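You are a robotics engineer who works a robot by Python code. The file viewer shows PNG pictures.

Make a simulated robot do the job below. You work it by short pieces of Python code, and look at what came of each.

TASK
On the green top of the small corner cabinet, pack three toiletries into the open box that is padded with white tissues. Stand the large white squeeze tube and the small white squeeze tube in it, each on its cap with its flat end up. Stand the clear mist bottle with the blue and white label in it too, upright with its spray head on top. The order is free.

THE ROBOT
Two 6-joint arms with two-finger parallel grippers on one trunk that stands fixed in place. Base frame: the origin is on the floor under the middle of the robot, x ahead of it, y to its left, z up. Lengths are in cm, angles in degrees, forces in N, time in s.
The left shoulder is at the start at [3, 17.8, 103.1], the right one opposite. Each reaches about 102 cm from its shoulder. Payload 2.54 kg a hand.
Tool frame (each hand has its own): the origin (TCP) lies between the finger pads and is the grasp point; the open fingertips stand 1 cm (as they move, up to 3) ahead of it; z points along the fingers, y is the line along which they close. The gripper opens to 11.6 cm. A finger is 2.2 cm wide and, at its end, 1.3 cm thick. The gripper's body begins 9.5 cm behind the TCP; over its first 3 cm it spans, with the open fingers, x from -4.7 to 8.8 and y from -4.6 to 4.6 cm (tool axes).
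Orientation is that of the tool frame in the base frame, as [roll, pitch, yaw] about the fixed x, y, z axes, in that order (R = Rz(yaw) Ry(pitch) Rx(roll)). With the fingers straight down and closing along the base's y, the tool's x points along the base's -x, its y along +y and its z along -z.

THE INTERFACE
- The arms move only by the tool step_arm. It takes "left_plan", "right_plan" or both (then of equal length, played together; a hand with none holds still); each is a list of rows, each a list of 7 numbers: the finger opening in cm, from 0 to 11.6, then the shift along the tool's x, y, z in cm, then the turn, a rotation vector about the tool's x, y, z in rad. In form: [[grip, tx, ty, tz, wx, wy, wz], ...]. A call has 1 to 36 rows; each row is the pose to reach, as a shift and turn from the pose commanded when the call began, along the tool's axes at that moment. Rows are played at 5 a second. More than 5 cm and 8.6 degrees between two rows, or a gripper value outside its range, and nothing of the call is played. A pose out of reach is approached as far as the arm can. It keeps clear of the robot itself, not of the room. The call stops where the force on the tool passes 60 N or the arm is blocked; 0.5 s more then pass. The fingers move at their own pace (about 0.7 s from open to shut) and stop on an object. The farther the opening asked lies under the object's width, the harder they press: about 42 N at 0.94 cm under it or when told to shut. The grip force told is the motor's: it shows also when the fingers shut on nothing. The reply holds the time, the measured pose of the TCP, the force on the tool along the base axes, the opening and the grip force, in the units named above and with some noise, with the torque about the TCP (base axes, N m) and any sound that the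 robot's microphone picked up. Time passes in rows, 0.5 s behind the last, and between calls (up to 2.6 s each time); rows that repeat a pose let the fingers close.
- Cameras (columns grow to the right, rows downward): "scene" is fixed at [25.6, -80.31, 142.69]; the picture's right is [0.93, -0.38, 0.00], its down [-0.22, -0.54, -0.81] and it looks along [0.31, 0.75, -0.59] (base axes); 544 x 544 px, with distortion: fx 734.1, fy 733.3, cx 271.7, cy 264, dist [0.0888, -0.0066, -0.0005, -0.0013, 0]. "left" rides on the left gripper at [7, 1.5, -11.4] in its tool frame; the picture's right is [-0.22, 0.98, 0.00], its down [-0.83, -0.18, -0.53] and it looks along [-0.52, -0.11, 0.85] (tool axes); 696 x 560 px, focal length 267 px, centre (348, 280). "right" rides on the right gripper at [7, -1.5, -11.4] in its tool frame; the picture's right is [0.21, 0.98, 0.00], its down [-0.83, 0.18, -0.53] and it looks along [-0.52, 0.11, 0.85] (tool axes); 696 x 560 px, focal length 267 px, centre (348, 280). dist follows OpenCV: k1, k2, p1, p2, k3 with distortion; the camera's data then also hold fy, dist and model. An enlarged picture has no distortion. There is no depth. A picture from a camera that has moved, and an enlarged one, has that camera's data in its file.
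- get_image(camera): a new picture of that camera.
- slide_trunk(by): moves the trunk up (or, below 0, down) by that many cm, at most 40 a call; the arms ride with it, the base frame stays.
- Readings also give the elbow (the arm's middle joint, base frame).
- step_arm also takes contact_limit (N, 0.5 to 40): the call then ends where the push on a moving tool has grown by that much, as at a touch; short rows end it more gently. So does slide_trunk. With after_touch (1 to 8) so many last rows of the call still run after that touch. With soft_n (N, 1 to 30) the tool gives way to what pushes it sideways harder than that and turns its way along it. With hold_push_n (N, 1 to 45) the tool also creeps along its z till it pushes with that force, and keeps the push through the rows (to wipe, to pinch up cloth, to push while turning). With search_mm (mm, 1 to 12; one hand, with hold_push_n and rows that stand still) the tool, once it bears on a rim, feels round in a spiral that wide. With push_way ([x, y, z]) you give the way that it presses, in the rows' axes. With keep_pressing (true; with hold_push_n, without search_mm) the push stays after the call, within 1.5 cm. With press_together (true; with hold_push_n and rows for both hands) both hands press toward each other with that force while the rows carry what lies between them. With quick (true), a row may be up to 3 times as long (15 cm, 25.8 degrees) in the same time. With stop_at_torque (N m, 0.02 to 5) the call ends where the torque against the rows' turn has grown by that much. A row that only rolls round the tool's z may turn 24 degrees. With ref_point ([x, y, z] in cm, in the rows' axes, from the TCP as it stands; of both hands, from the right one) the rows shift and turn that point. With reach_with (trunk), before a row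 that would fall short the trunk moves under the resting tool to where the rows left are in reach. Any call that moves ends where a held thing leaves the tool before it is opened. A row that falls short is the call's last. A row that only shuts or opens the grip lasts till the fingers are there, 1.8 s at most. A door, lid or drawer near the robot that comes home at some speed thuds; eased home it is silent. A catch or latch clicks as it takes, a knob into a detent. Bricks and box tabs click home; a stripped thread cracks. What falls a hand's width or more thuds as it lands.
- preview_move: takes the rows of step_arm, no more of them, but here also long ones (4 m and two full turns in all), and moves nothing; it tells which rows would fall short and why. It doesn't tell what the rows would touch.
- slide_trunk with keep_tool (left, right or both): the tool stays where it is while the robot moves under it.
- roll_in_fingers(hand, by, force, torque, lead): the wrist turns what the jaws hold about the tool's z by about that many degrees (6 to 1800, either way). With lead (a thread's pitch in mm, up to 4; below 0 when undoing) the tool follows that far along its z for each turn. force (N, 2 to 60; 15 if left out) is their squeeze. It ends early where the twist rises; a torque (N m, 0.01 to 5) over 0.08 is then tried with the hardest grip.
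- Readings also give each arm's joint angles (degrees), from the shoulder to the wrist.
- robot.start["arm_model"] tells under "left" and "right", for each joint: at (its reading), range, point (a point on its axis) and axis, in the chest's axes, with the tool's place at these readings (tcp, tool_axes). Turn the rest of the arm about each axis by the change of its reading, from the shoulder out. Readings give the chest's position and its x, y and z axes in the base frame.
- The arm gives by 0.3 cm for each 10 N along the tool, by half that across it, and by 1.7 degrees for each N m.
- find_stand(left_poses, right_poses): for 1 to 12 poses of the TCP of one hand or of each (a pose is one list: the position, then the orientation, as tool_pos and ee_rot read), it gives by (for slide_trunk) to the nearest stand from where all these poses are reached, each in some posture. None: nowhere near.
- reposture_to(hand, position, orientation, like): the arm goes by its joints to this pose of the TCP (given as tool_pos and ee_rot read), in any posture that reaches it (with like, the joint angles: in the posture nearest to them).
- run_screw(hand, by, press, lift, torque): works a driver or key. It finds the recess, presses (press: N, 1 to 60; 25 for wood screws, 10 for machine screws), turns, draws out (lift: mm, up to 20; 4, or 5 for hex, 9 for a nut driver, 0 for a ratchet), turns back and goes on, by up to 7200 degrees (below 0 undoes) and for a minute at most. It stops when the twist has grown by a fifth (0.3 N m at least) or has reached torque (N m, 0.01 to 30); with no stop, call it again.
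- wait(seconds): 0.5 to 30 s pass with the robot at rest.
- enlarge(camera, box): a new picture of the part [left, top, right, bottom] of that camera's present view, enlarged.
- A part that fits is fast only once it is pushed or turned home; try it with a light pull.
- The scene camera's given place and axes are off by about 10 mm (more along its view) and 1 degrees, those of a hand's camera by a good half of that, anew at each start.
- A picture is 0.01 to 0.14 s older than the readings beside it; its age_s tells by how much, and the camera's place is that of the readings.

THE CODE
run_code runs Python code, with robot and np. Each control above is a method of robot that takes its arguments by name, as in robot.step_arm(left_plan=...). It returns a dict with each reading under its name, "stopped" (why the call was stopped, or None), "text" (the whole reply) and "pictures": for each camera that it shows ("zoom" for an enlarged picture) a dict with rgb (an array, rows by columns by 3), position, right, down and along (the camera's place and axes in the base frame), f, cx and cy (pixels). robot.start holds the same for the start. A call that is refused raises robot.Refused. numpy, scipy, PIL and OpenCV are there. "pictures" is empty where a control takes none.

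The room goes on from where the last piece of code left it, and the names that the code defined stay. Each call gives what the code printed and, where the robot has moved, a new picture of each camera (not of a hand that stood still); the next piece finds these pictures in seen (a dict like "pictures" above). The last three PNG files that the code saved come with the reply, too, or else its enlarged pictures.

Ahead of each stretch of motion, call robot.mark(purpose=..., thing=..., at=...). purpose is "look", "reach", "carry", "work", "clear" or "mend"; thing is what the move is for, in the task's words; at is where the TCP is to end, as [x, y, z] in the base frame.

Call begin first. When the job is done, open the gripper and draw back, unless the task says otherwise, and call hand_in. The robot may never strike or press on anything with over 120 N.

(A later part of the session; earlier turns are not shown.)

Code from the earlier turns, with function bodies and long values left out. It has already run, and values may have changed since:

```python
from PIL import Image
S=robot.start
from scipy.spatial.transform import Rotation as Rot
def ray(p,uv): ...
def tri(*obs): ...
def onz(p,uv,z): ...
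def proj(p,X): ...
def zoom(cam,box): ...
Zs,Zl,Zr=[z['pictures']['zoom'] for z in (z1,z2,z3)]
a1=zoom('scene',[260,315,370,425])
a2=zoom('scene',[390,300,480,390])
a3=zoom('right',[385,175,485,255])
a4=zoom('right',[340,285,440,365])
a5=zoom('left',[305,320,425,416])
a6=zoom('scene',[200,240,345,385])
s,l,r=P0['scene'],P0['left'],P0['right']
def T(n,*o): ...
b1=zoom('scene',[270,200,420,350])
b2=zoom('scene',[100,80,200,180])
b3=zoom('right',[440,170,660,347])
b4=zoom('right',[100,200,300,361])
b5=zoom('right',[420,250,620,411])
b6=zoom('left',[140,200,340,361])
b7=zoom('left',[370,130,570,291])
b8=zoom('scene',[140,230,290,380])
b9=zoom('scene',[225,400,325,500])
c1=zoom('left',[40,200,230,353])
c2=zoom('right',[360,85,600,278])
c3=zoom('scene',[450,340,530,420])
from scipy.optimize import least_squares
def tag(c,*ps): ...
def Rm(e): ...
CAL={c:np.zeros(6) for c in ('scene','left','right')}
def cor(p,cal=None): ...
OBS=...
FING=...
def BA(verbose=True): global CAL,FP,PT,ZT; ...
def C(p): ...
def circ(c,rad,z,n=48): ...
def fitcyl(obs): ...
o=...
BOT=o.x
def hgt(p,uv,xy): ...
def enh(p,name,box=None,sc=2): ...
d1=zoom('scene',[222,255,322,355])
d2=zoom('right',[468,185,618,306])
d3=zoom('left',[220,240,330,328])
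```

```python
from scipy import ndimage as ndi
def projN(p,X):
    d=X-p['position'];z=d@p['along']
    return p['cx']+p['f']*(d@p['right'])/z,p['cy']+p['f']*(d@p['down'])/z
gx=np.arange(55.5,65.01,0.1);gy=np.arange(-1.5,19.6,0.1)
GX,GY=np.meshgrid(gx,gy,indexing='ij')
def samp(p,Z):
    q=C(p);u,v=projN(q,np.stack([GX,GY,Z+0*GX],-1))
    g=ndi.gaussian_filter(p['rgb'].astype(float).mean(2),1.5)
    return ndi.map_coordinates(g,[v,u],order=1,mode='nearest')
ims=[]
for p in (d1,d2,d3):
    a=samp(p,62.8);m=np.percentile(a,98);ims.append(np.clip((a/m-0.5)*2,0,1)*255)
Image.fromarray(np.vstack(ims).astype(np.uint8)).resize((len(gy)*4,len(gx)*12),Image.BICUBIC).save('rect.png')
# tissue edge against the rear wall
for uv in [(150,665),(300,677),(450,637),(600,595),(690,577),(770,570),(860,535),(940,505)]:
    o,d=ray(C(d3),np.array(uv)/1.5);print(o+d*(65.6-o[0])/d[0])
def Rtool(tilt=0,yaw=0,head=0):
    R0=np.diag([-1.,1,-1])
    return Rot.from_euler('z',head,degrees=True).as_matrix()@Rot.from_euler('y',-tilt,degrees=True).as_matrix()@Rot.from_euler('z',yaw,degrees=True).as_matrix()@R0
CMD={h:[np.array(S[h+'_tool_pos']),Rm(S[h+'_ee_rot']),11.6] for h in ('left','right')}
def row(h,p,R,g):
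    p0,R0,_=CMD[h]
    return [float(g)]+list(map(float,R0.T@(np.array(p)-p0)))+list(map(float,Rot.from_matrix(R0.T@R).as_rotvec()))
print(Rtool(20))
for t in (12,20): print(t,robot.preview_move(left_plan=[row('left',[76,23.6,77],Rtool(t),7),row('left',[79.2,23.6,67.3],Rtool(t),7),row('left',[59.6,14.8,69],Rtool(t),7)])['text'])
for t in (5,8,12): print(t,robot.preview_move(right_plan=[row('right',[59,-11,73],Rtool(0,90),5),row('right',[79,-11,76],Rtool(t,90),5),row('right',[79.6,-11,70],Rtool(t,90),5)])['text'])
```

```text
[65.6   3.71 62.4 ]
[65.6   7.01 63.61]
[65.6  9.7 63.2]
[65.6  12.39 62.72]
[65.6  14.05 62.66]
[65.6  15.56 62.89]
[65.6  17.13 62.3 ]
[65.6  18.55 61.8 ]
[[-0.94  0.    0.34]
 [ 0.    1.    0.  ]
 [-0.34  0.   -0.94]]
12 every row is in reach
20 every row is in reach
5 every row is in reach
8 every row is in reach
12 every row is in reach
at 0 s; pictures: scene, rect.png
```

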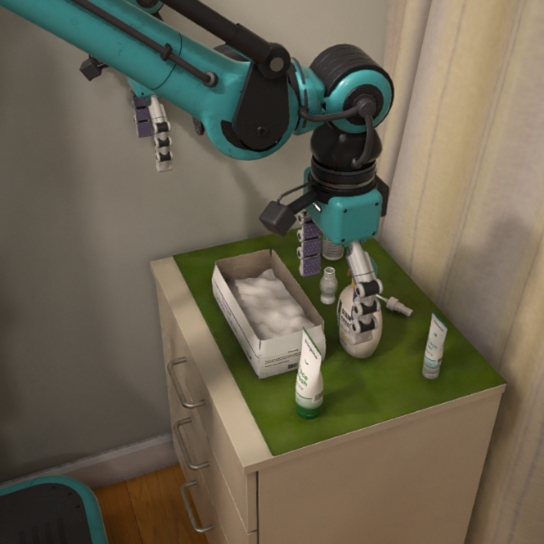

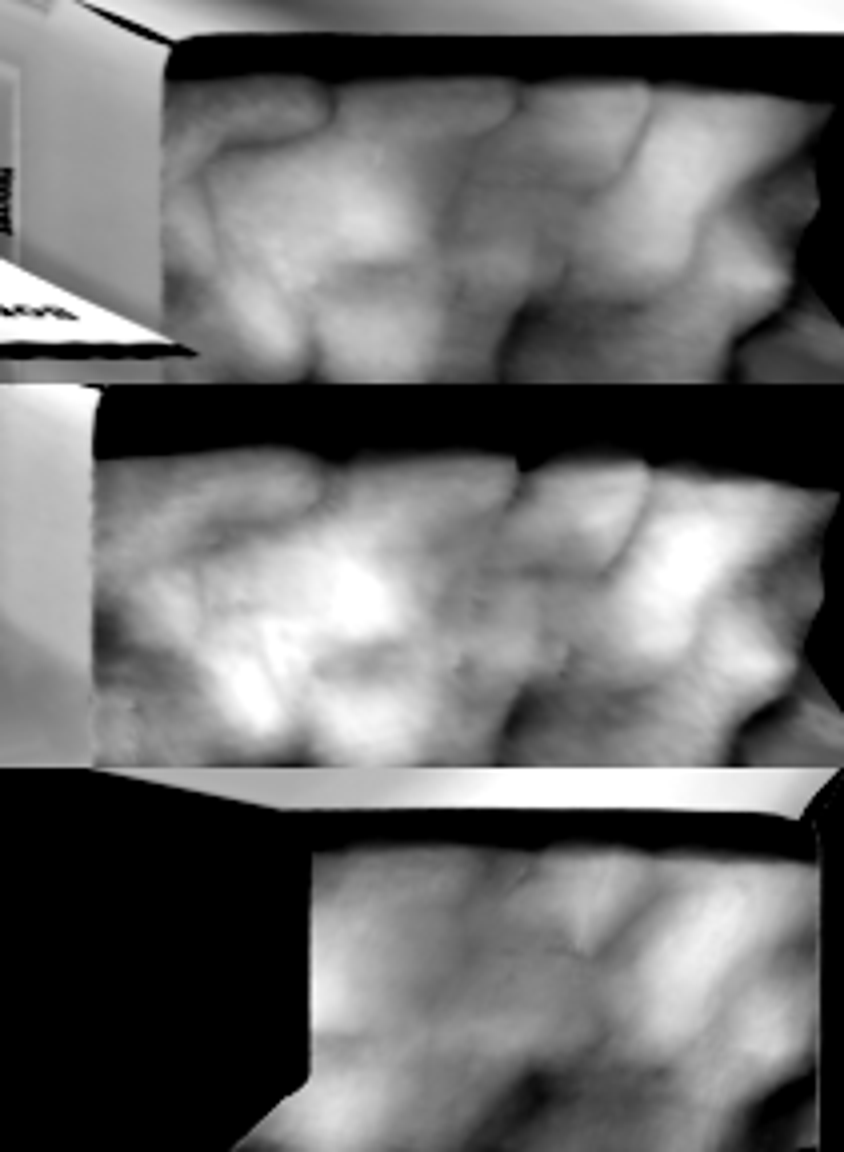

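```python
from scipy.interpolate import BSpline
LAST={}
def path(h,pts,R=None,g=None,T=None,v=16,rot=(0,1),gr=(0,0.7)):
    """smooth path from the commanded pose through control points (last is reached exactly)"""
    p0,R0,g0=CMD[h];R=R0 if R is None else R;g=g0 if g is None else g
    cp=np.array([p0]+[np.array(p,float) for p in pts]);k=min(2,len(cp)-1)
    kn=np.r_[[0]*k,np.linspace(0,1,len(cp)-k+1),[1]*k]
    c=BSpline(kn,cp,k)(np.linspace(0,1,400));sl=np.r_[0,np.cumsum(np.linalg.norm(np.diff(c,axis=0),axis=1))]
    rv=Rot.from_matrix(R0.T@R).as_rotvec()
    if T is None: T=max(sl[-1]/v,np.degrees(np.linalg.norm(rv))/26/(rot[1]-rot[0]),0.6)
    n=int(min(36,np.ceil(T*5)));out=[]
    for i in range(1,n+1):
        t=i/n;u=3*t*t-2*t**3
        p=np.array([np.interp(u*sl[-1],sl,c[:,j]) for j in range(3)])
        ur=np.clip((u-rot[0])/(rot[1]-rot[0]),0,1);ug=np.clip((t-gr[0])/(gr[1]-gr[0]),0,1)
        out.append((p,R0@Rot.from_rotvec(rv*ur).as_matrix(),g0+(g-g0)*ug))
    return out
def show(o,h):
    print('stopped:',o['stopped'],'t',o['time_s'],{k[len(h)+1:]:v for k,v in o.items() if k.startswith(h+'_')},o['chest position'])
    for k in o:
        if k not in S and not k.startswith(('left','right')): print(k,o[k])
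def play(h,ps,**kw):
    global LAST
    o=robot.step_arm(**{h+'_plan':[row(h,*q) for q in ps]},**kw)
    if o['stopped']: CMD[h]=[np.array(o[h+'_tool_pos']),Rm(o[h+'_ee_rot']),ps[-1][2]]
    else: CMD[h]=list(ps[-1])
    for c,p in o['pictures'].items(): p['cam']=c
    LAST=o;show(o,h);return o
def Z(cam,box):
    p=zoom(cam,[int(b) for b in box]);p['cam']=cam;return p
def Zat(cam,X,w,pic=None):
    pic=pic or robot.get_image(camera=cam)['pictures'][cam];pic['cam']=cam
    H,W=pic['rgb'].shape[:2];hh=w*H/W
    u,v=proj(C(pic),X);u=np.clip(u-w/2,0,W-w);v=np.clip(v-hh/2,0,H-hh)
    return Z(cam,[u,v,u+w,v+hh])
RB=Rtool(15)
GB=np.array([79.56,23.6,67.4])+np.array([-0.25,0,0])
pre=GB-11*RB[:,2]
robot.mark(purpose='reach',thing='clear mist bottle',at=list(map(float,pre)))
o=play('left',path('left',[[73.5,23.8,87],pre],RB,7.0))
e1=Zat('left',[79.56,23.6,68],300);e2=Zat('scene',[78,23.6,70],130);e3=Zat('right',[77,23.6,72],200)
```

```text
stopped: None t 3.6 {'tool_pos': [76.51, 23.73, 78.37], 'ee_rot': [179.7, 15.1, 180.0], 'wrist_force': [0.6, 0.6, 1.0], 'wrist_torque': [0.0, -0.02, -0.01], 'width': 6.98, 'grasp_force': 0.0, 'joint angles': [5.0, 59.1, 0.0, 125.1, 1.1, 74.7, -5.2], 'elbow': [33.16, 20.43, 121.31]} [0.33, 0.03, 102.97]
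at 4 s; pictures: scene, left, 034_zoom.png, 036_zoom.png, 038_zoom.png
```

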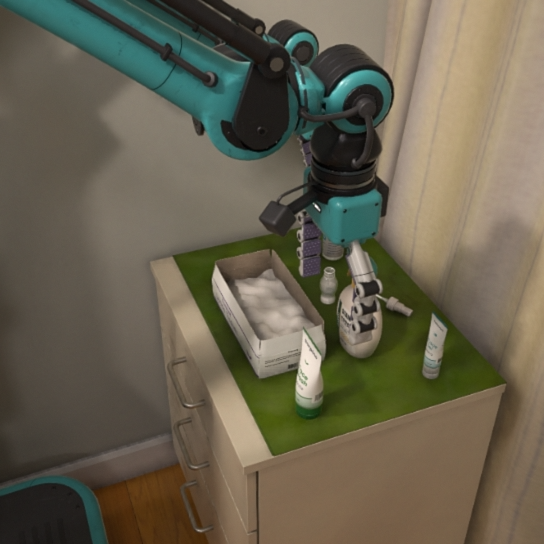

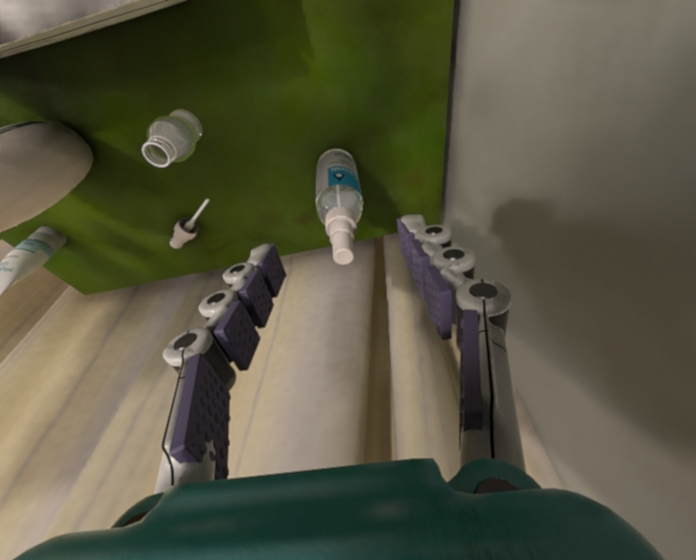

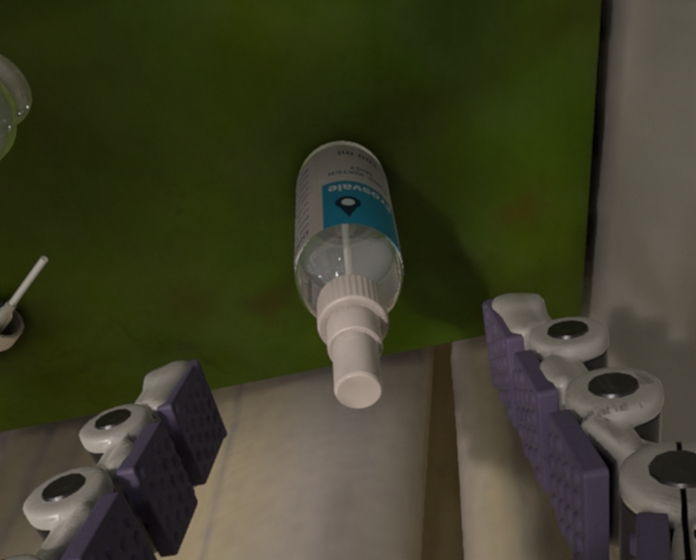

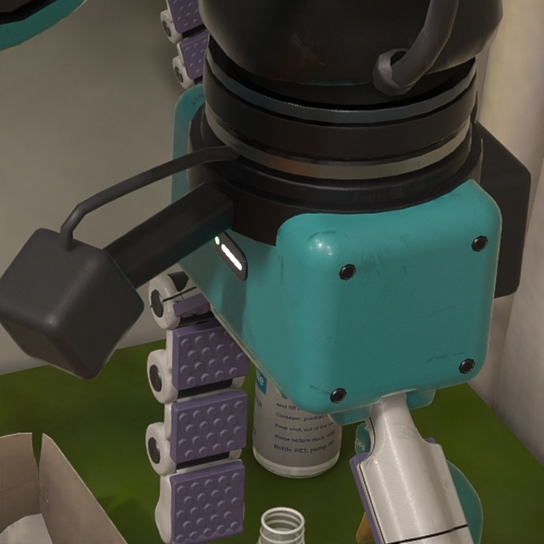

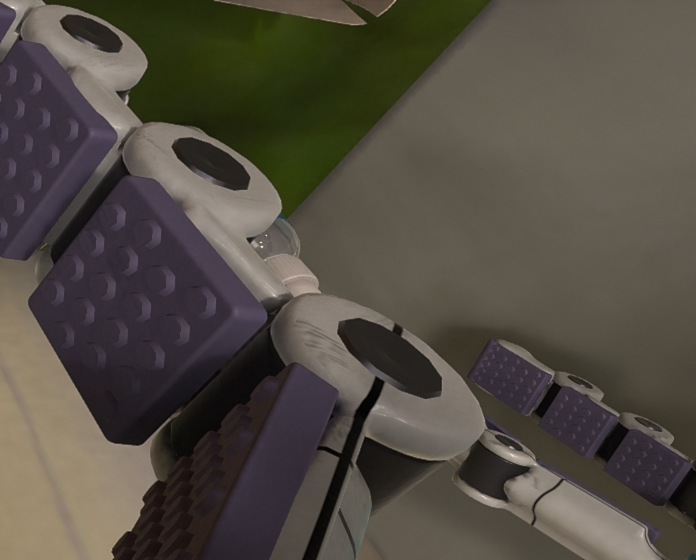

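```python
l1=seen['left'];l1['cam']='left'
OBS['bottop']=[(a5,(361,480)),(e1,(358,389))]
OBS['botpin']=[(a5,(348.5,201)),(e1,(348,201.5))]
OBS['mini'].append((l1,(155.5,153.5)))
OBS['g+-'].append((l1,(85,294)))
OBS['straw']=[(b6,(541,536)),(e1,(45,259))]
BA()
o2=least_squares(fitcyl([(a5,(277,130),0),(a5,(395,120),0),(a5,(280,270),0),(a5,(413,270),0),(b1,(191,180),0),(b1,(266,180),0),(e1,(294,260),0),(e1,(402,255),0)]),[78,22,1.8]);print(o2.x,o2.fun)
def totool(h,X,o=None):
    o=o or LAST;return Rm(o[h+'_ee_rot']).T@(np.array(X)-np.array(o[h+'_tool_pos']))
def onplane_tool(h,p,uv,ax,val):
    o_,d=ray(C(p),uv);a=totool(h,o_);b=totool(h,o_+d)-a;return a+b*(val-a[ax])/b[ax]
print(onplane_tool('left',e1,(198,363),1,-3.49),onplane_tool('left',e1,(226,434),1,-3.49),onplane_tool('left',e1,(483,303),1,3.49))
print(CMD['left'][0])
```

```text
{'scene': array([-0.41, -0.07,  1.19, -0.09, -0.38, -0.36]), 'left': array([ 0.42,  0.24,  0.46, -0.11,  0.24, -0.14]), 'right': array([-0.41,  0.2 ,  0.02, -0.11,  0.09,  0.69])} [ 1.08  5.8   0.99  5.92 -1.26] 59.82803081182082 0.2843025971379447 12.957866063590384
w-- [ 46.4  -17.06  59.65] [0.14 0.1  0.29]
g-- [ 50.85 -16.94  59.97] [0.13 0.11 0.29]
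w-+ [46.34 34.61 59.68] [0.13 0.14 0.29]
g-+ [50.88 34.71 59.92] [0.15 0.15 0.29]
g+- [ 89.58 -17.11  59.83] [0.18 0.15 0.28]
big+ [58.96 -7.93 73.75] [0.1  0.09 0.23]
big- [ 58.91 -14.15  73.85] [0.1  0.08 0.24]
sm+ [79.81 -9.13 71.03] [0.25 0.19 0.35]
sm- [ 79.82 -13.08  71.04] [0.25 0.18 0.35]
box-- [54.78 -1.81 67.32] [0.11 0.09 0.24]
box-+ [54.88 19.97 67.32] [0.11 0.09 0.25]
box++a [64.92 19.89 67.32] [0.13 0.1  0.26]
box++b [65.4  19.57 67.4 ] [0.13 0.11 0.26]
mini [72.61 11.33 66.57] [0.11 0.09 0.24]
leaf [ 58.17 -11.07  69.73] [0.11 0.09 0.25]
boxf-- [54.34 -2.65 64.64] [0.12 0.1  0.26]
bottop [79.82 23.53 73.53] [0.4  0.08 0.47]
botpin [77.79 24.   65.56] [0.22 0.08 0.43]
straw [79.1   9.86 61.65] [0.22 0.23 0.44]
res ('left', 'left') [ 0.4  -1.84]
[79.45 23.56  2.01] [ 0.02 -0.01  0.03  0.02 -0.03 -0.03 -0.02  0.02]
[ 1.09 -3.49  2.51] [-0.97 -3.49  2.5 ] [1.04 3.49 2.74]
[76.46 23.6  78.03]
at 4 s; pictures: none, as the robot has not moved
```

```python
GB=np.array([79.2,23.52,67.4])
robot.mark(purpose='reach',thing='clear mist bottle',at=list(map(float,GB)))
ps=path('left',[GB],RB,6.0,T=1.4)
ps+=[(GB,RB,g) for g in (5.2,4.5,4.0,3.5,3.5)]
o=play('left',ps)
e1=Zat('left',[79.56,23.6,67],400)
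```

```text
stopped: None t 7.0 {'tool_pos': [79.2, 23.65, 67.9], 'ee_rot': [-179.9, 15.2, 180.0], 'wrist_force': [0.6, -0.1, 0.7], 'mean force': [-0.05, 0.19, -0.14], 'wrist_torque': [-0.02, -0.01, 0.01], 'width': 3.93, 'grasp_force': 15.3, 'joint angles': [4.8, 75.1, 0.0, 128.7, 1.3, 74.6, -5.0], 'elbow': [37.12, 20.61, 112.32]} [0.35, 0.02, 102.97]
at 7 s; pictures: scene, left, 042_zoom.png
```

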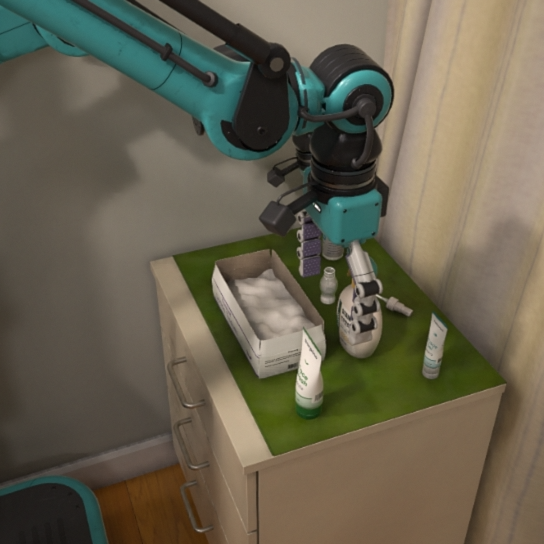

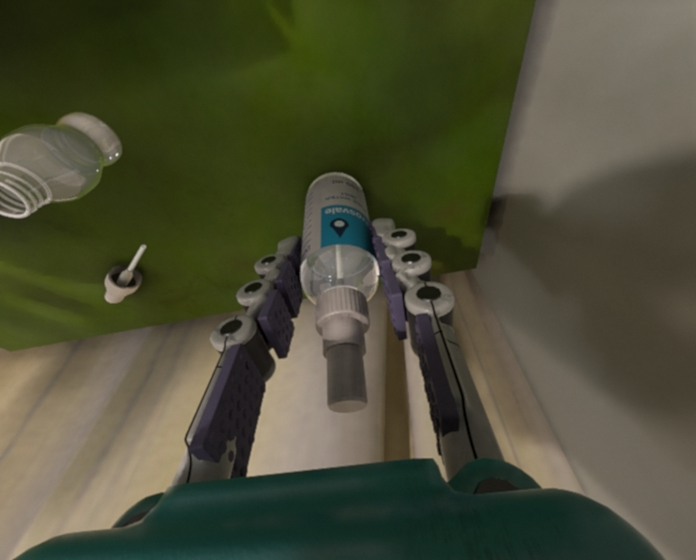

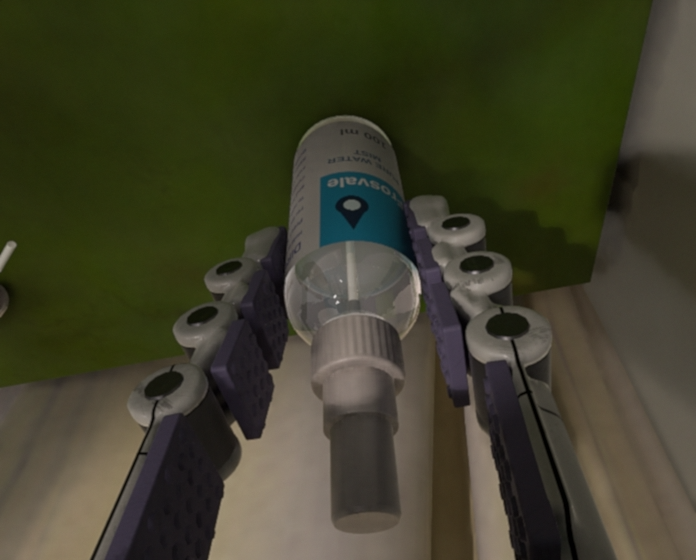

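```python
held0=e1;og=o
CMD['left'][0]=CMD['left'][0]+[0,0.1,0.45]
PB=np.array([59.7,14.9,73.3])
robot.mark(purpose='carry',thing='clear mist bottle',at=[59.7,14.9,70.5])
o=play('left',path('left',[[79.2,23.6,76],[77,22.6,80],[62,15.9,80.5],[59.7,14.9,78.5],PB],v=11))
e1=Zat('left',[60,14.9,72.4],400);e2=Zat('scene',[60,14.9,69],150);e3=Zat('right',[60,14.9,69],200)
```

```text
stopped: None t 10.9 {'tool_pos': [59.64, 14.78, 73.16], 'ee_rot': [180.0, 15.2, 180.0], 'wrist_force': [-0.3, 0.3, 0.1], 'wrist_torque': [-0.03, -0.01, 0.0], 'width': 3.93, 'grasp_force': 15.3, 'joint angles': [-3.5, 48.0, 0.0, 155.2, -1.0, 74.7, 3.7], 'elbow': [29.32, 16.32, 126.83]} [0.29, -0.0, 102.97]
at 11 s; pictures: scene, left, 046_zoom.png, 048_zoom.png, 050_zoom.png
```

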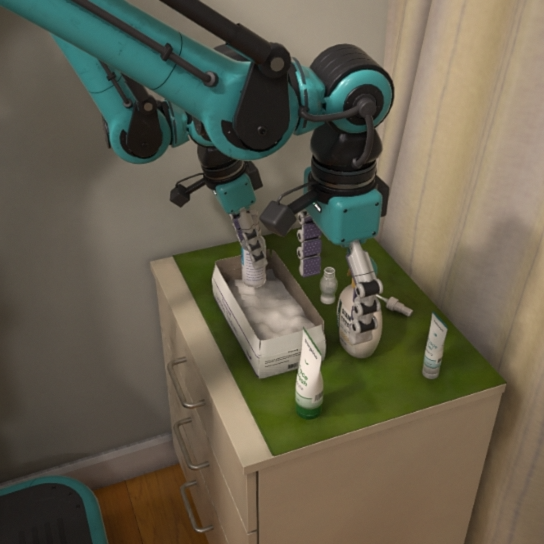

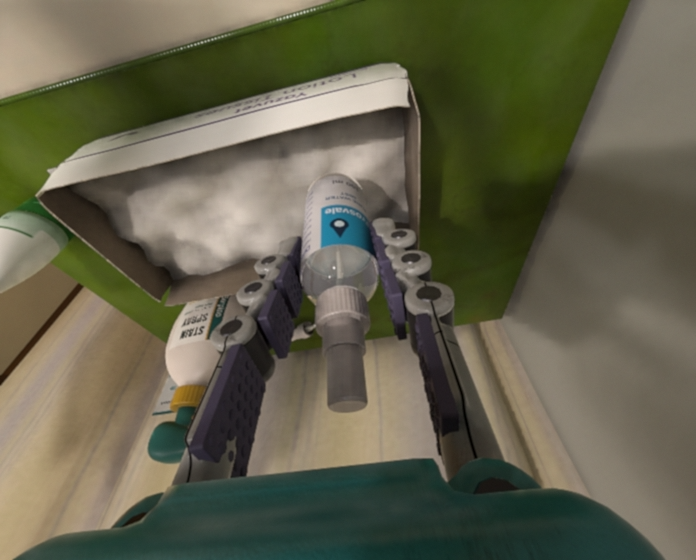

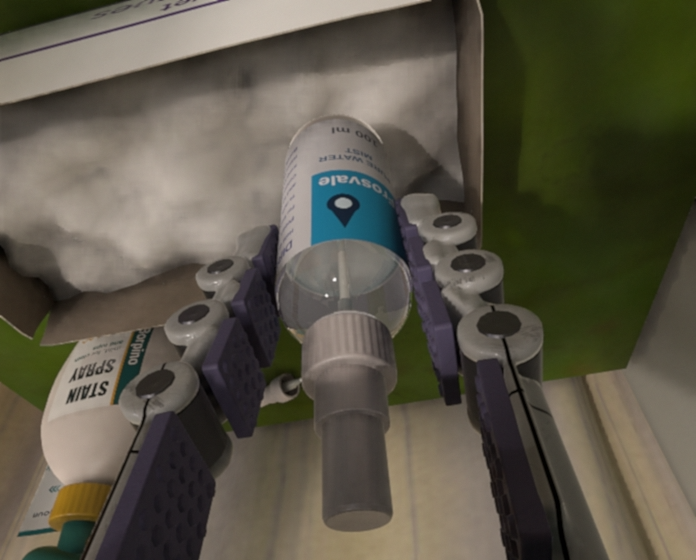

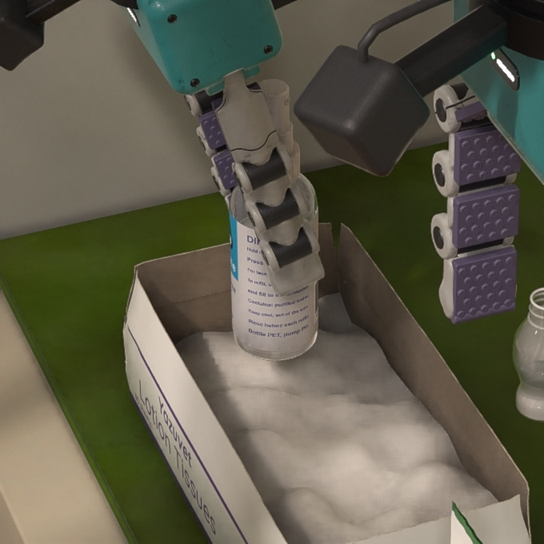

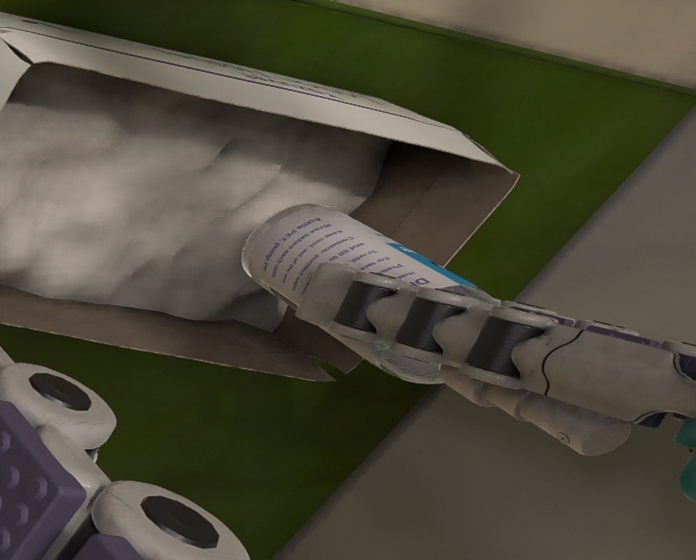

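```python
def down(h,d,step=0.2,lim=3):
    p0,R0,g0=CMD[h];n=int(round(d/step))
    return play(h,[(p0-[0,0,step*(i+1)],R0,g0) for i in range(n)],contact_limit=lim)
o=down('left',4.6)
print(o['text'])
e1=Zat('left',np.array(o['left_tool_pos'])+[.36,.12,-.76],400);e2=Zat('scene',[60,14.9,67],120);e3=Zat('right',[60,14.9,67],160)
```

```text
stopped: None t 16.0 {'tool_pos': [59.61, 14.81, 68.58], 'ee_rot': [180.0, 15.2, 180.0], 'wrist_force': [-0.6, -0.9, -1.9], 'wrist_torque': [0.01, -0.02, 0.02], 'width': 3.93, 'grasp_force': 14.9, 'joint angles': [-3.4, 55.4, 0.0, 160.4, -1.0, 74.7, 3.6], 'elbow': [32.18, 16.05, 123.07]} [0.3, -0.0, 102.97]
time_s: 16.0
left_tool_pos: [59.61, 14.81, 68.58]
left_ee_rot: [180.0, 15.2, 180.0]
left_wrist_force: [-0.6, -0.9, -1.9]
left_wrist_torque: [0.01, -0.02, 0.02]
left_width: 3.93
left_grasp_force: 14.9
left_joint angles: [-3.4, 55.4, 0.0, 160.4, -1.0, 74.7, 3.6]
left_elbow: [32.18, 16.05, 123.07]
right_tool_pos: [55.76, -22.51, 90.95]
right_ee_rot: [-179.9, -0.1, -179.9]
right_wrist_force: [-0.4, 0.0, 0.0]
right_wrist_torque: [-0.01, 0.02, 0.02]
right_width: 11.6
right_grasp_force: 0.0
right_joint angles: [5.1, 27.0, 0.0, 125.4, 0.0, 89.9, -5.1]
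right_elbow: [19.15, -19.16, 134.75]
left joints allow a turn about the tool's z of: [170.0, -160.0]
trunk travel left (down, up): [-7.9, 46.1]
chest position: [0.3, -0.0, 102.97]
chest axes: [[1.0, 0.0, -0.0034], [0.0, 1.0, 0.0002], [0.0034, -0.0002, 1.0]]
at 16 s; pictures: scene, left, 054_zoom.png, 056_zoom.png, 058_zoom.png
```

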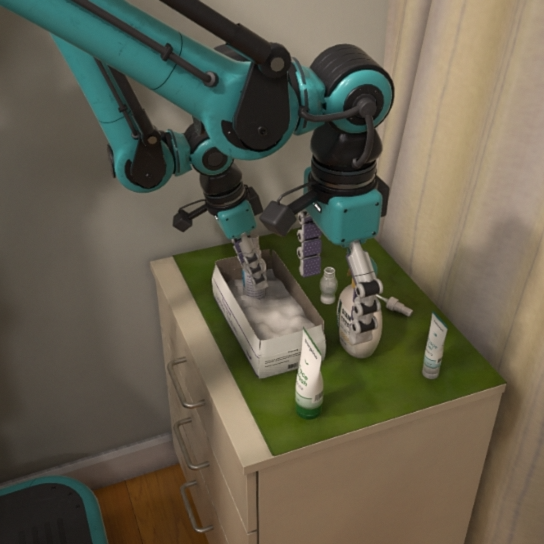

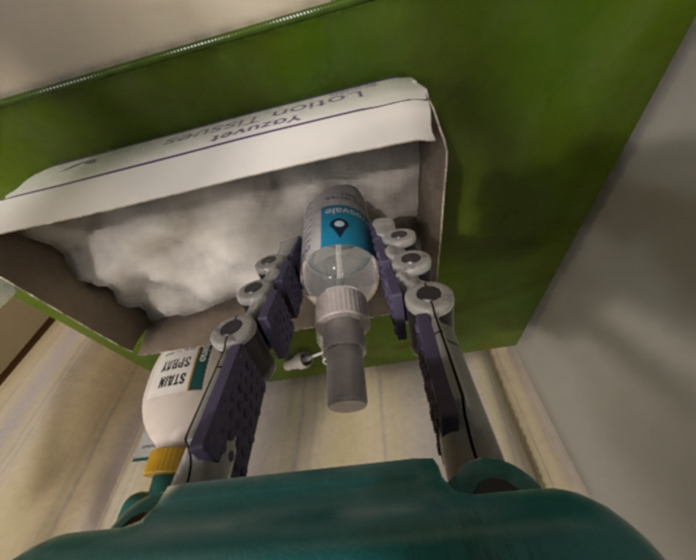

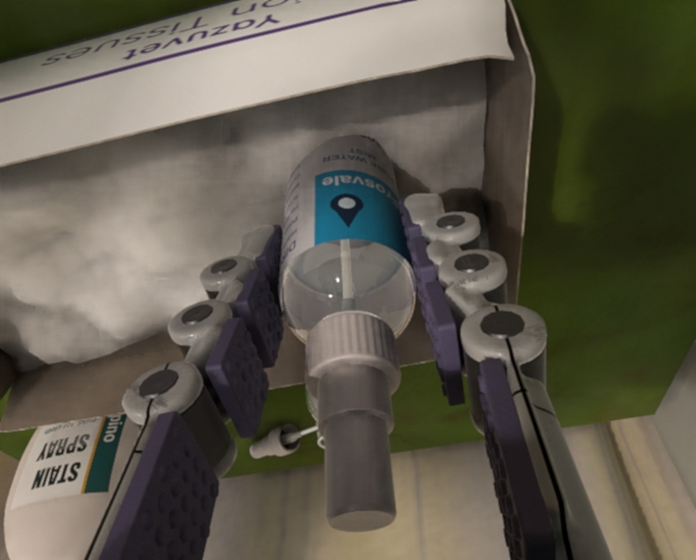

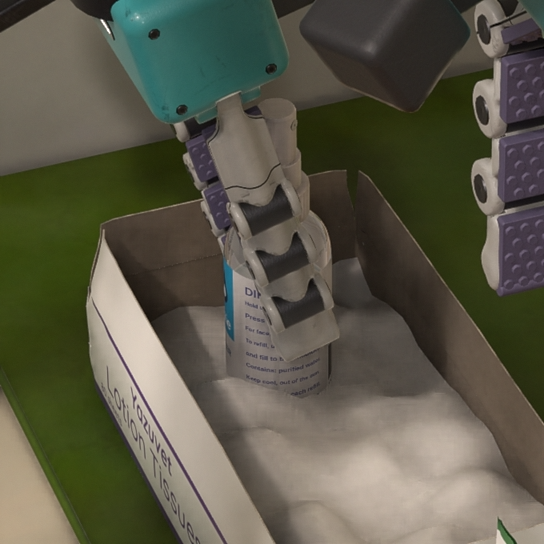

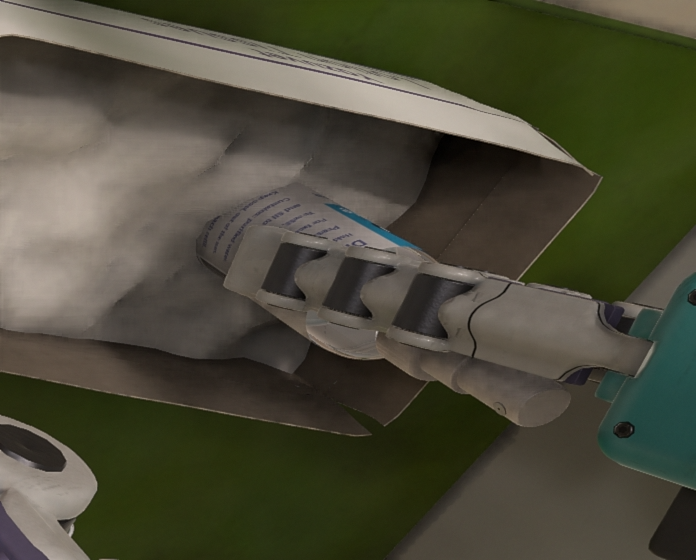

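```python
robot.mark(purpose='carry',thing='clear mist bottle',at=[59.6,14.8,68.1])
o=down('left',0.8,step=0.1,lim=3)
```

```text
stopped: stopped in row 7 (left hand): the force on the tool changed by as much as was asked; the commanded pose now lies on the row's line, as far along as the tool got t 17.8 {'tool_pos': [59.74, 14.88, 68.13], 'ee_rot': [180.0, 15.2, 180.0], 'wrist_force': [-0.4, -0.1, -1.2], 'wrist_torque': [0.02, 0.01, -0.02], 'width': 3.93, 'grasp_force': 14.6, 'joint angles': [-3.4, 56.0, 0.0, 160.9, -1.0, 74.7, 3.5], 'elbow': [32.63, 16.01, 122.8]} [0.3, -0.0, 102.97]
stopped in row 7 (left hand) the force on the tool changed by as much as was asked; the commanded pose now lies on the row's line, as far along as the tool got
at 18 s; pictures: scene, left
```

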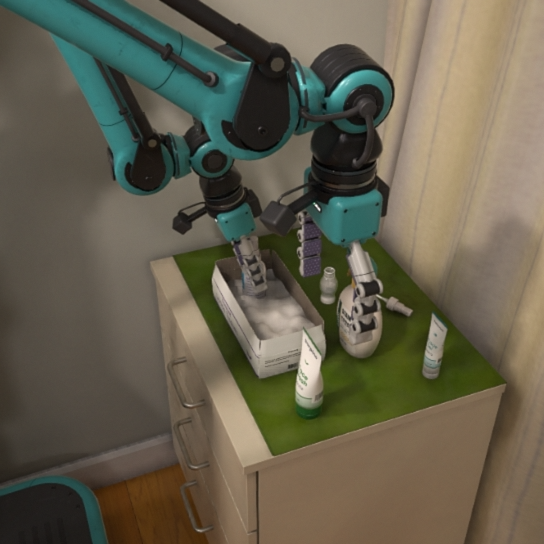

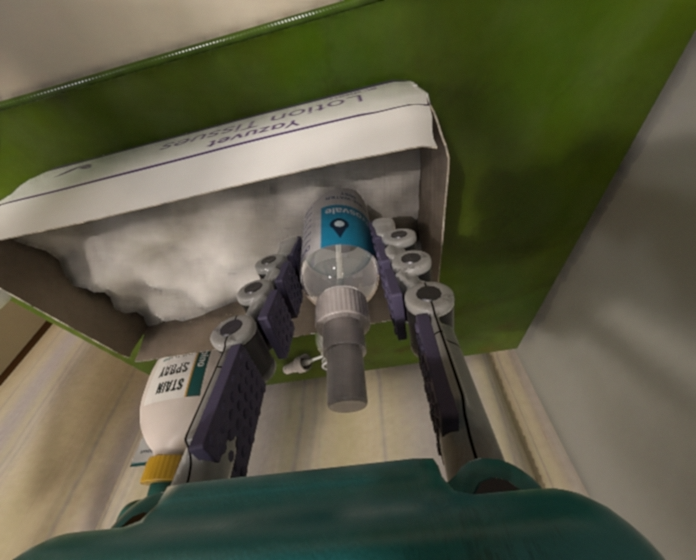

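```python
print([onplane_tool('left',e1,uv,0,1.2) for uv in [(480,228),(506,268),(547,332)]])
p0,R0,_=CMD['left'];p1=p0-[0,0,0.07]
robot.mark(purpose='clear',thing='clear mist bottle',at=[50,24,88])
o=play('left',[(p1,R0,3.5),(p1,R0,3.95),(p1,R0,4.35),(p1,R0,4.8)])
e1=Zat('left',np.array(o['left_tool_pos'])+[.36,.12,-.76],400);e2=Zat('scene',[60,14.9,67],120)
```

```text
[array([ 1.2 ,  3.76, -0.56]), array([ 1.2 ,  3.84, -2.73]), array([ 1.2 ,  3.93, -5.06])]
stopped: None t 19.0 {'tool_pos': [59.61, 14.93, 67.89], 'ee_rot': [180.0, 15.0, -179.9], 'wrist_force': [0.1, -0.3, 1.0], 'mean force': [-0.12, 0.01, 0.26], 'wrist_torque': [0.02, 0.02, 0.02], 'width': 4.8, 'grasp_force': 0.1, 'joint angles': [-3.4, 56.3, 0.0, 160.8, -1.0, 74.8, 3.5], 'elbow': [32.19, 16.03, 123.02]} [0.29, -0.0, 102.97]
at 19 s; pictures: scene, left, 064_zoom.png, 066_zoom.png
```

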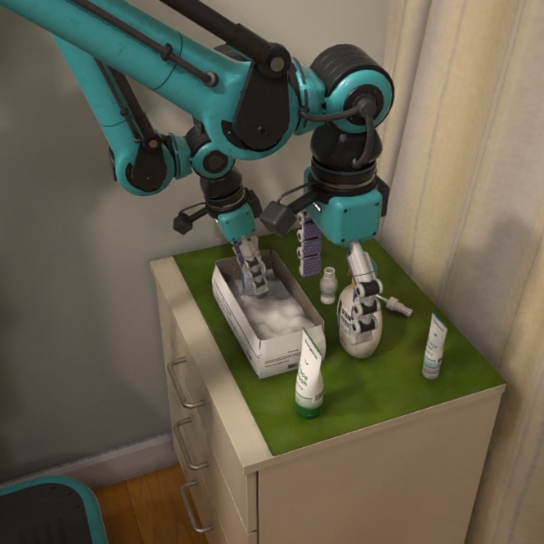

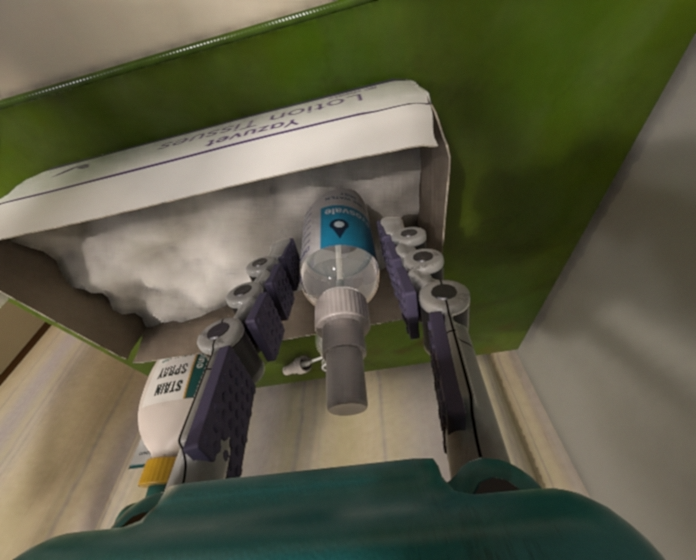

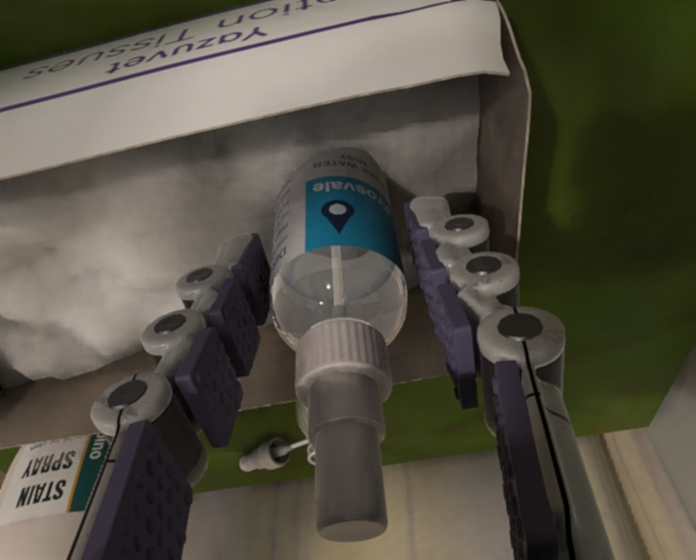

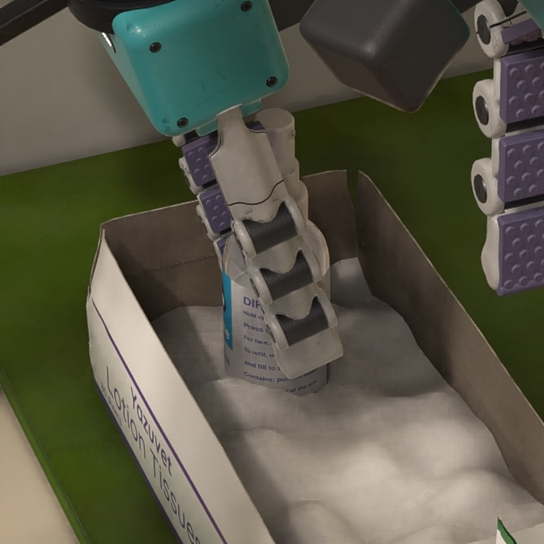

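```python
p0,R0,_=CMD['left']
robot.mark(purpose='clear',thing='clear mist bottle',at=[49,25,87])
o=play('left',path('left',[p0-8*R0[:,2],p0-15*R0[:,2],[49,25,87]],g=9,v=13,gr=(0.5,1)))
RT=Rtool(0,90)
pre=np.array([58.94,-11.04,79.5])
robot.mark(purpose='reach',thing='large white squeeze tube',at=list(map(float,pre)))
o=play('right',path('right',[[58.5,-12.5,88],pre],RT,5.0,T=3.4))
e1=Zat('right',[58.94,-11.04,71],330);e2=Zat('scene',[58.94,-11.04,71],170)
```

```text
stopped: None t 21.8 {'tool_pos': [48.99, 24.8, 87.05], 'ee_rot': [179.7, 14.8, 179.7], 'wrist_force': [0.3, -0.4, 0.5], 'wrist_torque': [-0.04, -0.02, -0.01], 'width': 8.98, 'grasp_force': 0.1, 'joint angles': [10.1, 16.9, 0.0, 142.8, 2.4, 75.1, -10.5], 'elbow': [13.04, 19.48, 137.01]} [0.24, 0.01, 102.94]
stopped: None t 26.3 {'tool_pos': [58.99, -11.11, 79.57], 'ee_rot': [179.8, -0.1, -90.0], 'wrist_force': [-0.1, -0.2, 1.0], 'wrist_torque': [-0.01, 0.04, 0.02], 'width': 4.93, 'grasp_force': 0.1, 'joint angles': [-7.0, 43.6, 0.0, 138.2, -0.1, 90.0, -83.0], 'elbow': [27.2, -14.72, 128.71]} [0.25, 0.05, 102.94]
at 26 s; pictures: scene, right, left, 071_zoom.png, 073_zoom.png
```

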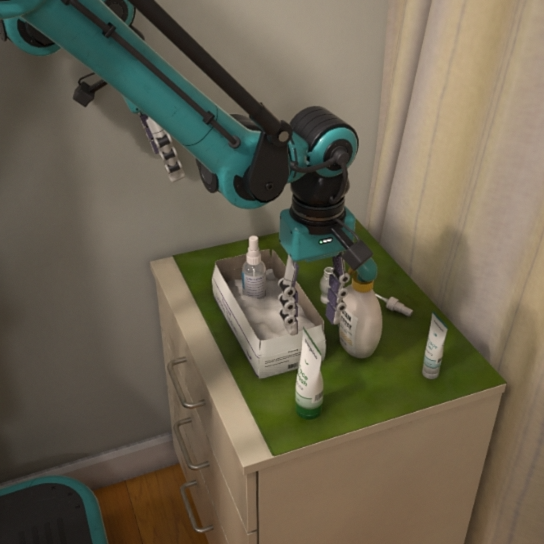

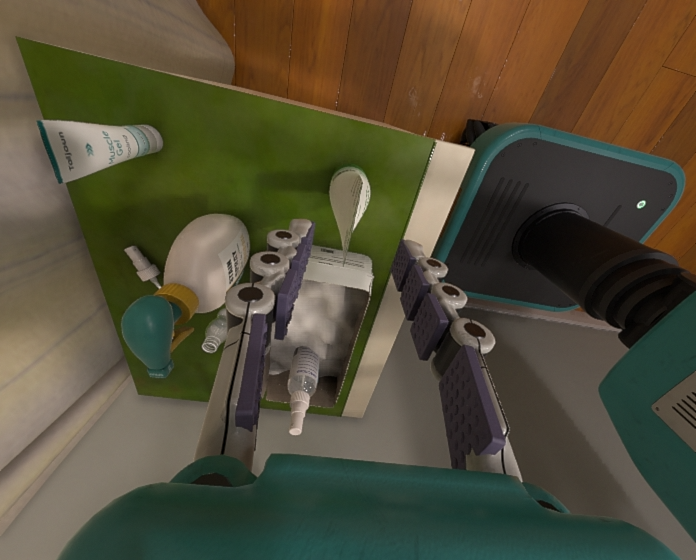

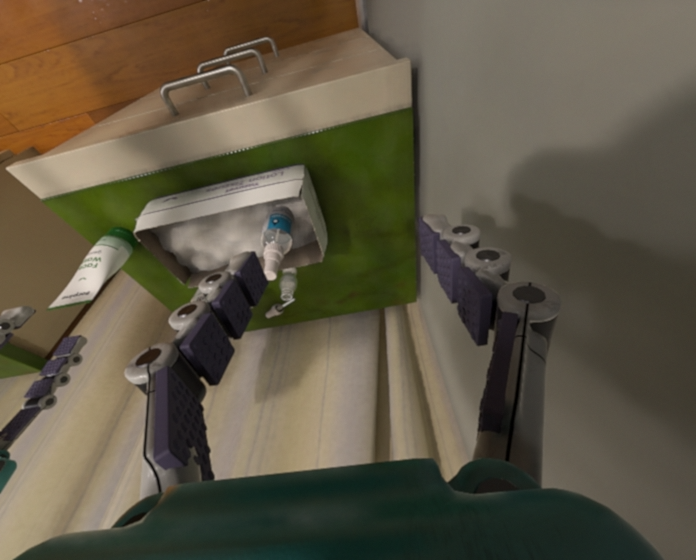

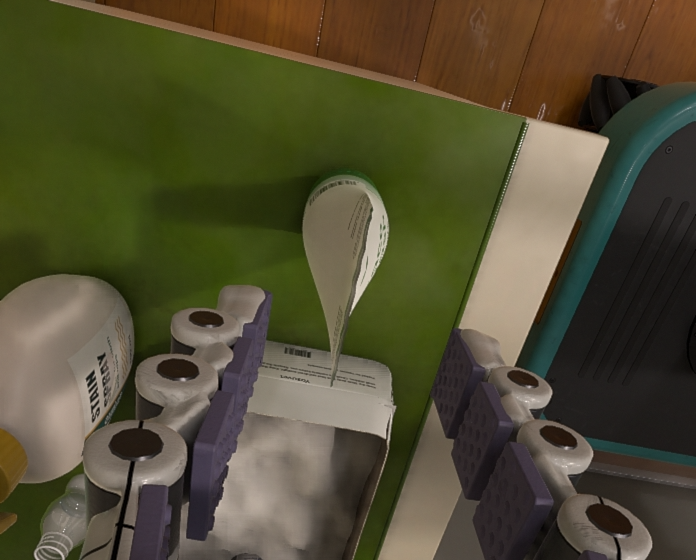

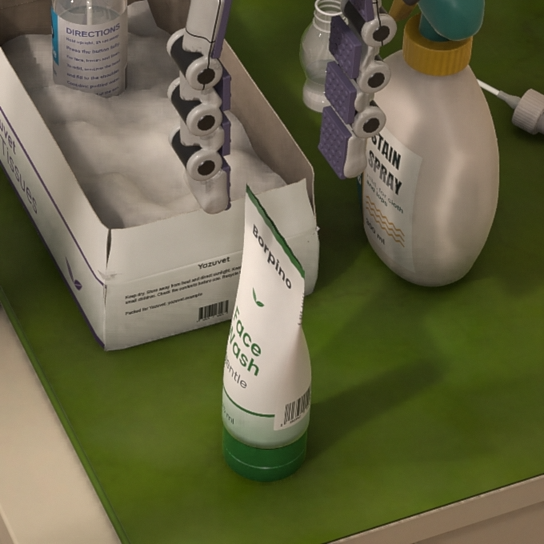

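```python
r1=seen['right'];r1['cam']='right';s1=seen['scene'];s1['cam']='scene'
f1=Z('right',[10,25,220,194]);f2=Z('right',[280,155,425,272])
OBS['big+'].append((e1,(333,385)));OBS['big-'].append((e1,(367,194)))
OBS['w--'].append((e1,(607,139)));OBS['g--'].append((e1,(526,120)))
BA()
# taper profile from silhouettes, in the plane y=-11.04
def ony(p,uv,y):
    o_,d=ray(C(p),uv);return o_+d*(y-o_[1])/d[1]
for uv in [(303,220),(308,255),(318,295),(326,330),(331,365)]: print(ony(e1,uv,-11.04))
```

```text
{'scene': array([-0.55,  0.01,  0.99, -0.11, -0.25, -0.43]), 'left': array([ 0.39,  0.19,  0.67, -0.22,  0.34, -0.09]), 'right': array([-0.38,  0.18,  0.23, -0.18, -0.01,  0.66])} [ 1.07  5.72  1.01  5.84 -1.21] 59.5658997322181 0.2678861384161966 25.960739167938844
w-- [ 46.55 -17.04  59.36] [0.08 0.06 0.27]
g-- [ 51.02 -16.97  59.7 ] [0.07 0.06 0.27]
w-+ [46.49 34.64 59.42] [0.1  0.13 0.28]
g-+ [51.05 34.74 59.66] [0.13 0.14 0.28]
g+- [ 89.84 -17.18  59.59] [0.13 0.14 0.27]
big+ [59.05 -7.96 73.54] [0.07 0.07 0.22]
big- [ 59.16 -14.32  73.57] [0.06 0.15 0.22]
sm+ [80.08 -9.08 70.77] [0.24 0.19 0.35]
sm- [ 80.09 -13.05  70.77] [0.23 0.17 0.34]
box-- [54.92 -1.82 67.1 ] [0.07 0.07 0.23]
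box-+ [55.04 19.96 67.09] [0.08 0.08 0.24]
box++a [65.09 19.88 67.11] [0.1  0.1  0.24]
box++b [65.57 19.57 67.19] [0.11 0.1  0.25]
mini [72.78 11.31 66.39] [0.08 0.08 0.24]
leaf [ 58.31 -11.08  69.51] [0.07 0.08 0.23]
boxf-- [54.5  -2.66 64.4 ] [0.08 0.08 0.24]
bottop [79.93 23.52 73.42] [0.39 0.08 0.46]
botpin [77.95 24.   65.43] [0.21 0.07 0.43]
straw [79.27  9.86 61.5 ] [0.21 0.22 0.44]
res ('big+', 'right') [-2.05  0.26]
res ('big-', 'scene') [2.56 1.75]
res ('big-', 'right') [-2.86 -0.03]
res ('big-', 'right') [0.7  4.92]
[ 61.01 -11.04  63.91]
[ 60.56 -11.04  69.1 ]
[ 60.06 -11.04  73.2 ]
[ 59.76 -11.04  75.87]
[ 59.6  -11.04  78.  ]
at 26 s; pictures: 075_zoom.png, 076_zoom.png
```

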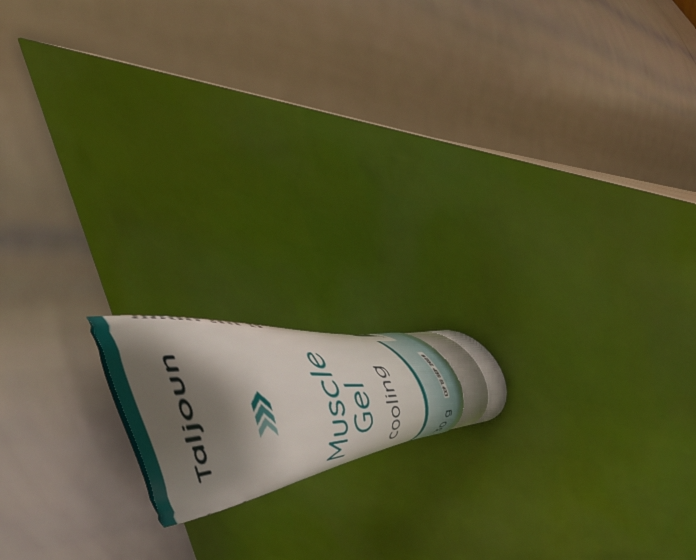

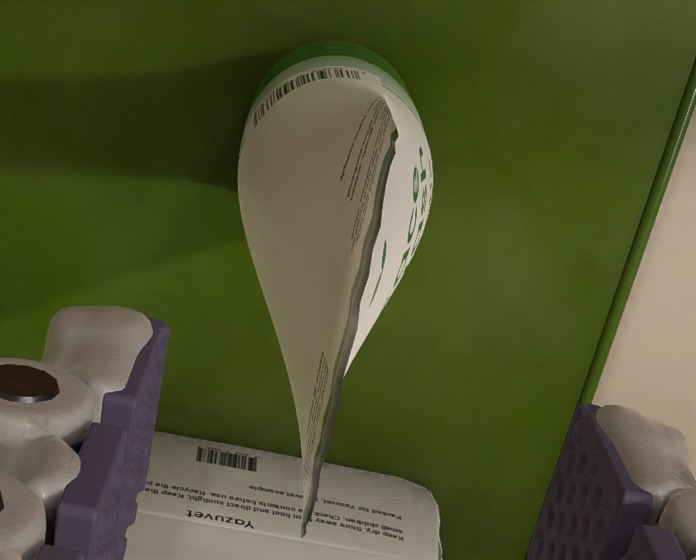

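```python
OBS['big+'][-1]=(f2,(304,536));OBS['big-'][-1]=(f2,(394,143))
OBS['sm+'].append((f1,(163,527)));OBS['sm-'].append((f1,(87,318)));OBS['g+-'].append((f1,(19,39)))
BA()
print('spray head',tri((C(r1),(147,318)),(C(s1),(364,262))), 'collar',tri((C(r1),(178,303)),(C(e2),(438,52))))
print('fingers',onplane_tool('right',f2,(170,324),0,1.07),onplane_tool('right',f2,(579,406),0,1.07))
print(CMD['right'][0],LAST['right_tool_pos'])
```

```text
{'scene': array([-0.53,  0.12,  1.22, -0.02, -0.29, -0.51]), 'left': array([ 0.4 ,  0.17,  0.59, -0.28,  0.31, -0.15]), 'right': array([-0.41,  0.13,  0.16, -0.33,  0.1 ,  0.65])} [ 1.08  5.76  1.03  5.88 -1.2 ] 59.73690848803155 0.23267903703134826 16.49376624306521
w-- [ 46.57 -17.04  59.52] [0.06 0.05 0.23]
g-- [ 51.03 -16.96  59.86] [0.06 0.06 0.23]
w-+ [46.46 34.59 59.58] [0.1  0.12 0.24]
g-+ [51.   34.7  59.83] [0.13 0.12 0.24]
g+- [ 89.79 -17.1   59.79] [0.12 0.09 0.23]
big+ [59.03 -7.97 73.67] [0.05 0.07 0.21]
big- [ 59.01 -14.09  73.76] [0.04 0.05 0.21]
sm+ [79.87 -9.16 71.04] [0.17 0.11 0.27]
sm- [ 79.89 -13.11  71.05] [0.17 0.09 0.26]
box-- [54.9  -1.81 67.22] [0.06 0.07 0.21]
box-+ [54.99 19.97 67.23] [0.08 0.08 0.22]
box++a [65.03 19.89 67.26] [0.1  0.1  0.22]
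box++b [65.5  19.58 67.34] [0.1  0.1  0.22]
mini [72.72 11.35 66.52] [0.07 0.07 0.22]
leaf [ 58.29 -11.06  69.64] [0.06 0.07 0.21]
boxf-- [54.48 -2.65 64.53] [0.08 0.08 0.22]
bottop [79.76 23.55 73.6 ] [0.38 0.08 0.44]
botpin [77.85 24.   65.58] [0.21 0.07 0.42]
straw [79.19  9.9  61.65] [0.21 0.22 0.42]
res ('left', 'left') [ 0.38 -1.89]
spray head (array([ 65.61, -11.58,  85.27]), array([0.3, 0.3])) collar (array([72.8 , -0.06, 71.42]), array([0.03, 0.03]))
fingers [ 1.07 -2.43  2.86] [1.07 2.54 2.8 ]
[ 58.94 -11.04  79.5 ] [58.99, -11.11, 79.57]
at 26 s; pictures: none, as the robot has not moved
```

```python
GT=np.array([59.0,-11.0,71.65])
robot.mark(purpose='reach',thing='large white squeeze tube',at=list(map(float,GT)))
ps=path('right',[GT],RT,4.0,T=1.2)
ps+=[(GT,RT,g) for g in (3.2,2.5,2.0,1.6,1.6)]
o=play('right',ps);ogT=o
e1=Z('right',[200,100,500,341]);e2=Zat('scene',[58.94,-11.04,68],130)
```

```text
stopped: None t 29.4 {'tool_pos': [59.06, -11.02, 71.65], 'ee_rot': [-179.9, -0.1, -90.1], 'wrist_force': [0.3, -0.8, 1.8], 'mean force': [-0.19, -0.13, 0.05], 'wrist_torque': [0.01, 0.0, 0.02], 'width': 1.92, 'grasp_force': 11.9, 'joint angles': [-7.0, 53.8, 0.0, 147.4, -0.1, 89.7, -83.0], 'elbow': [31.32, -14.37, 124.2]} [0.26, 0.05, 102.94]
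at 29 s; pictures: scene, right, 078_zoom.png, 080_zoom.png
```

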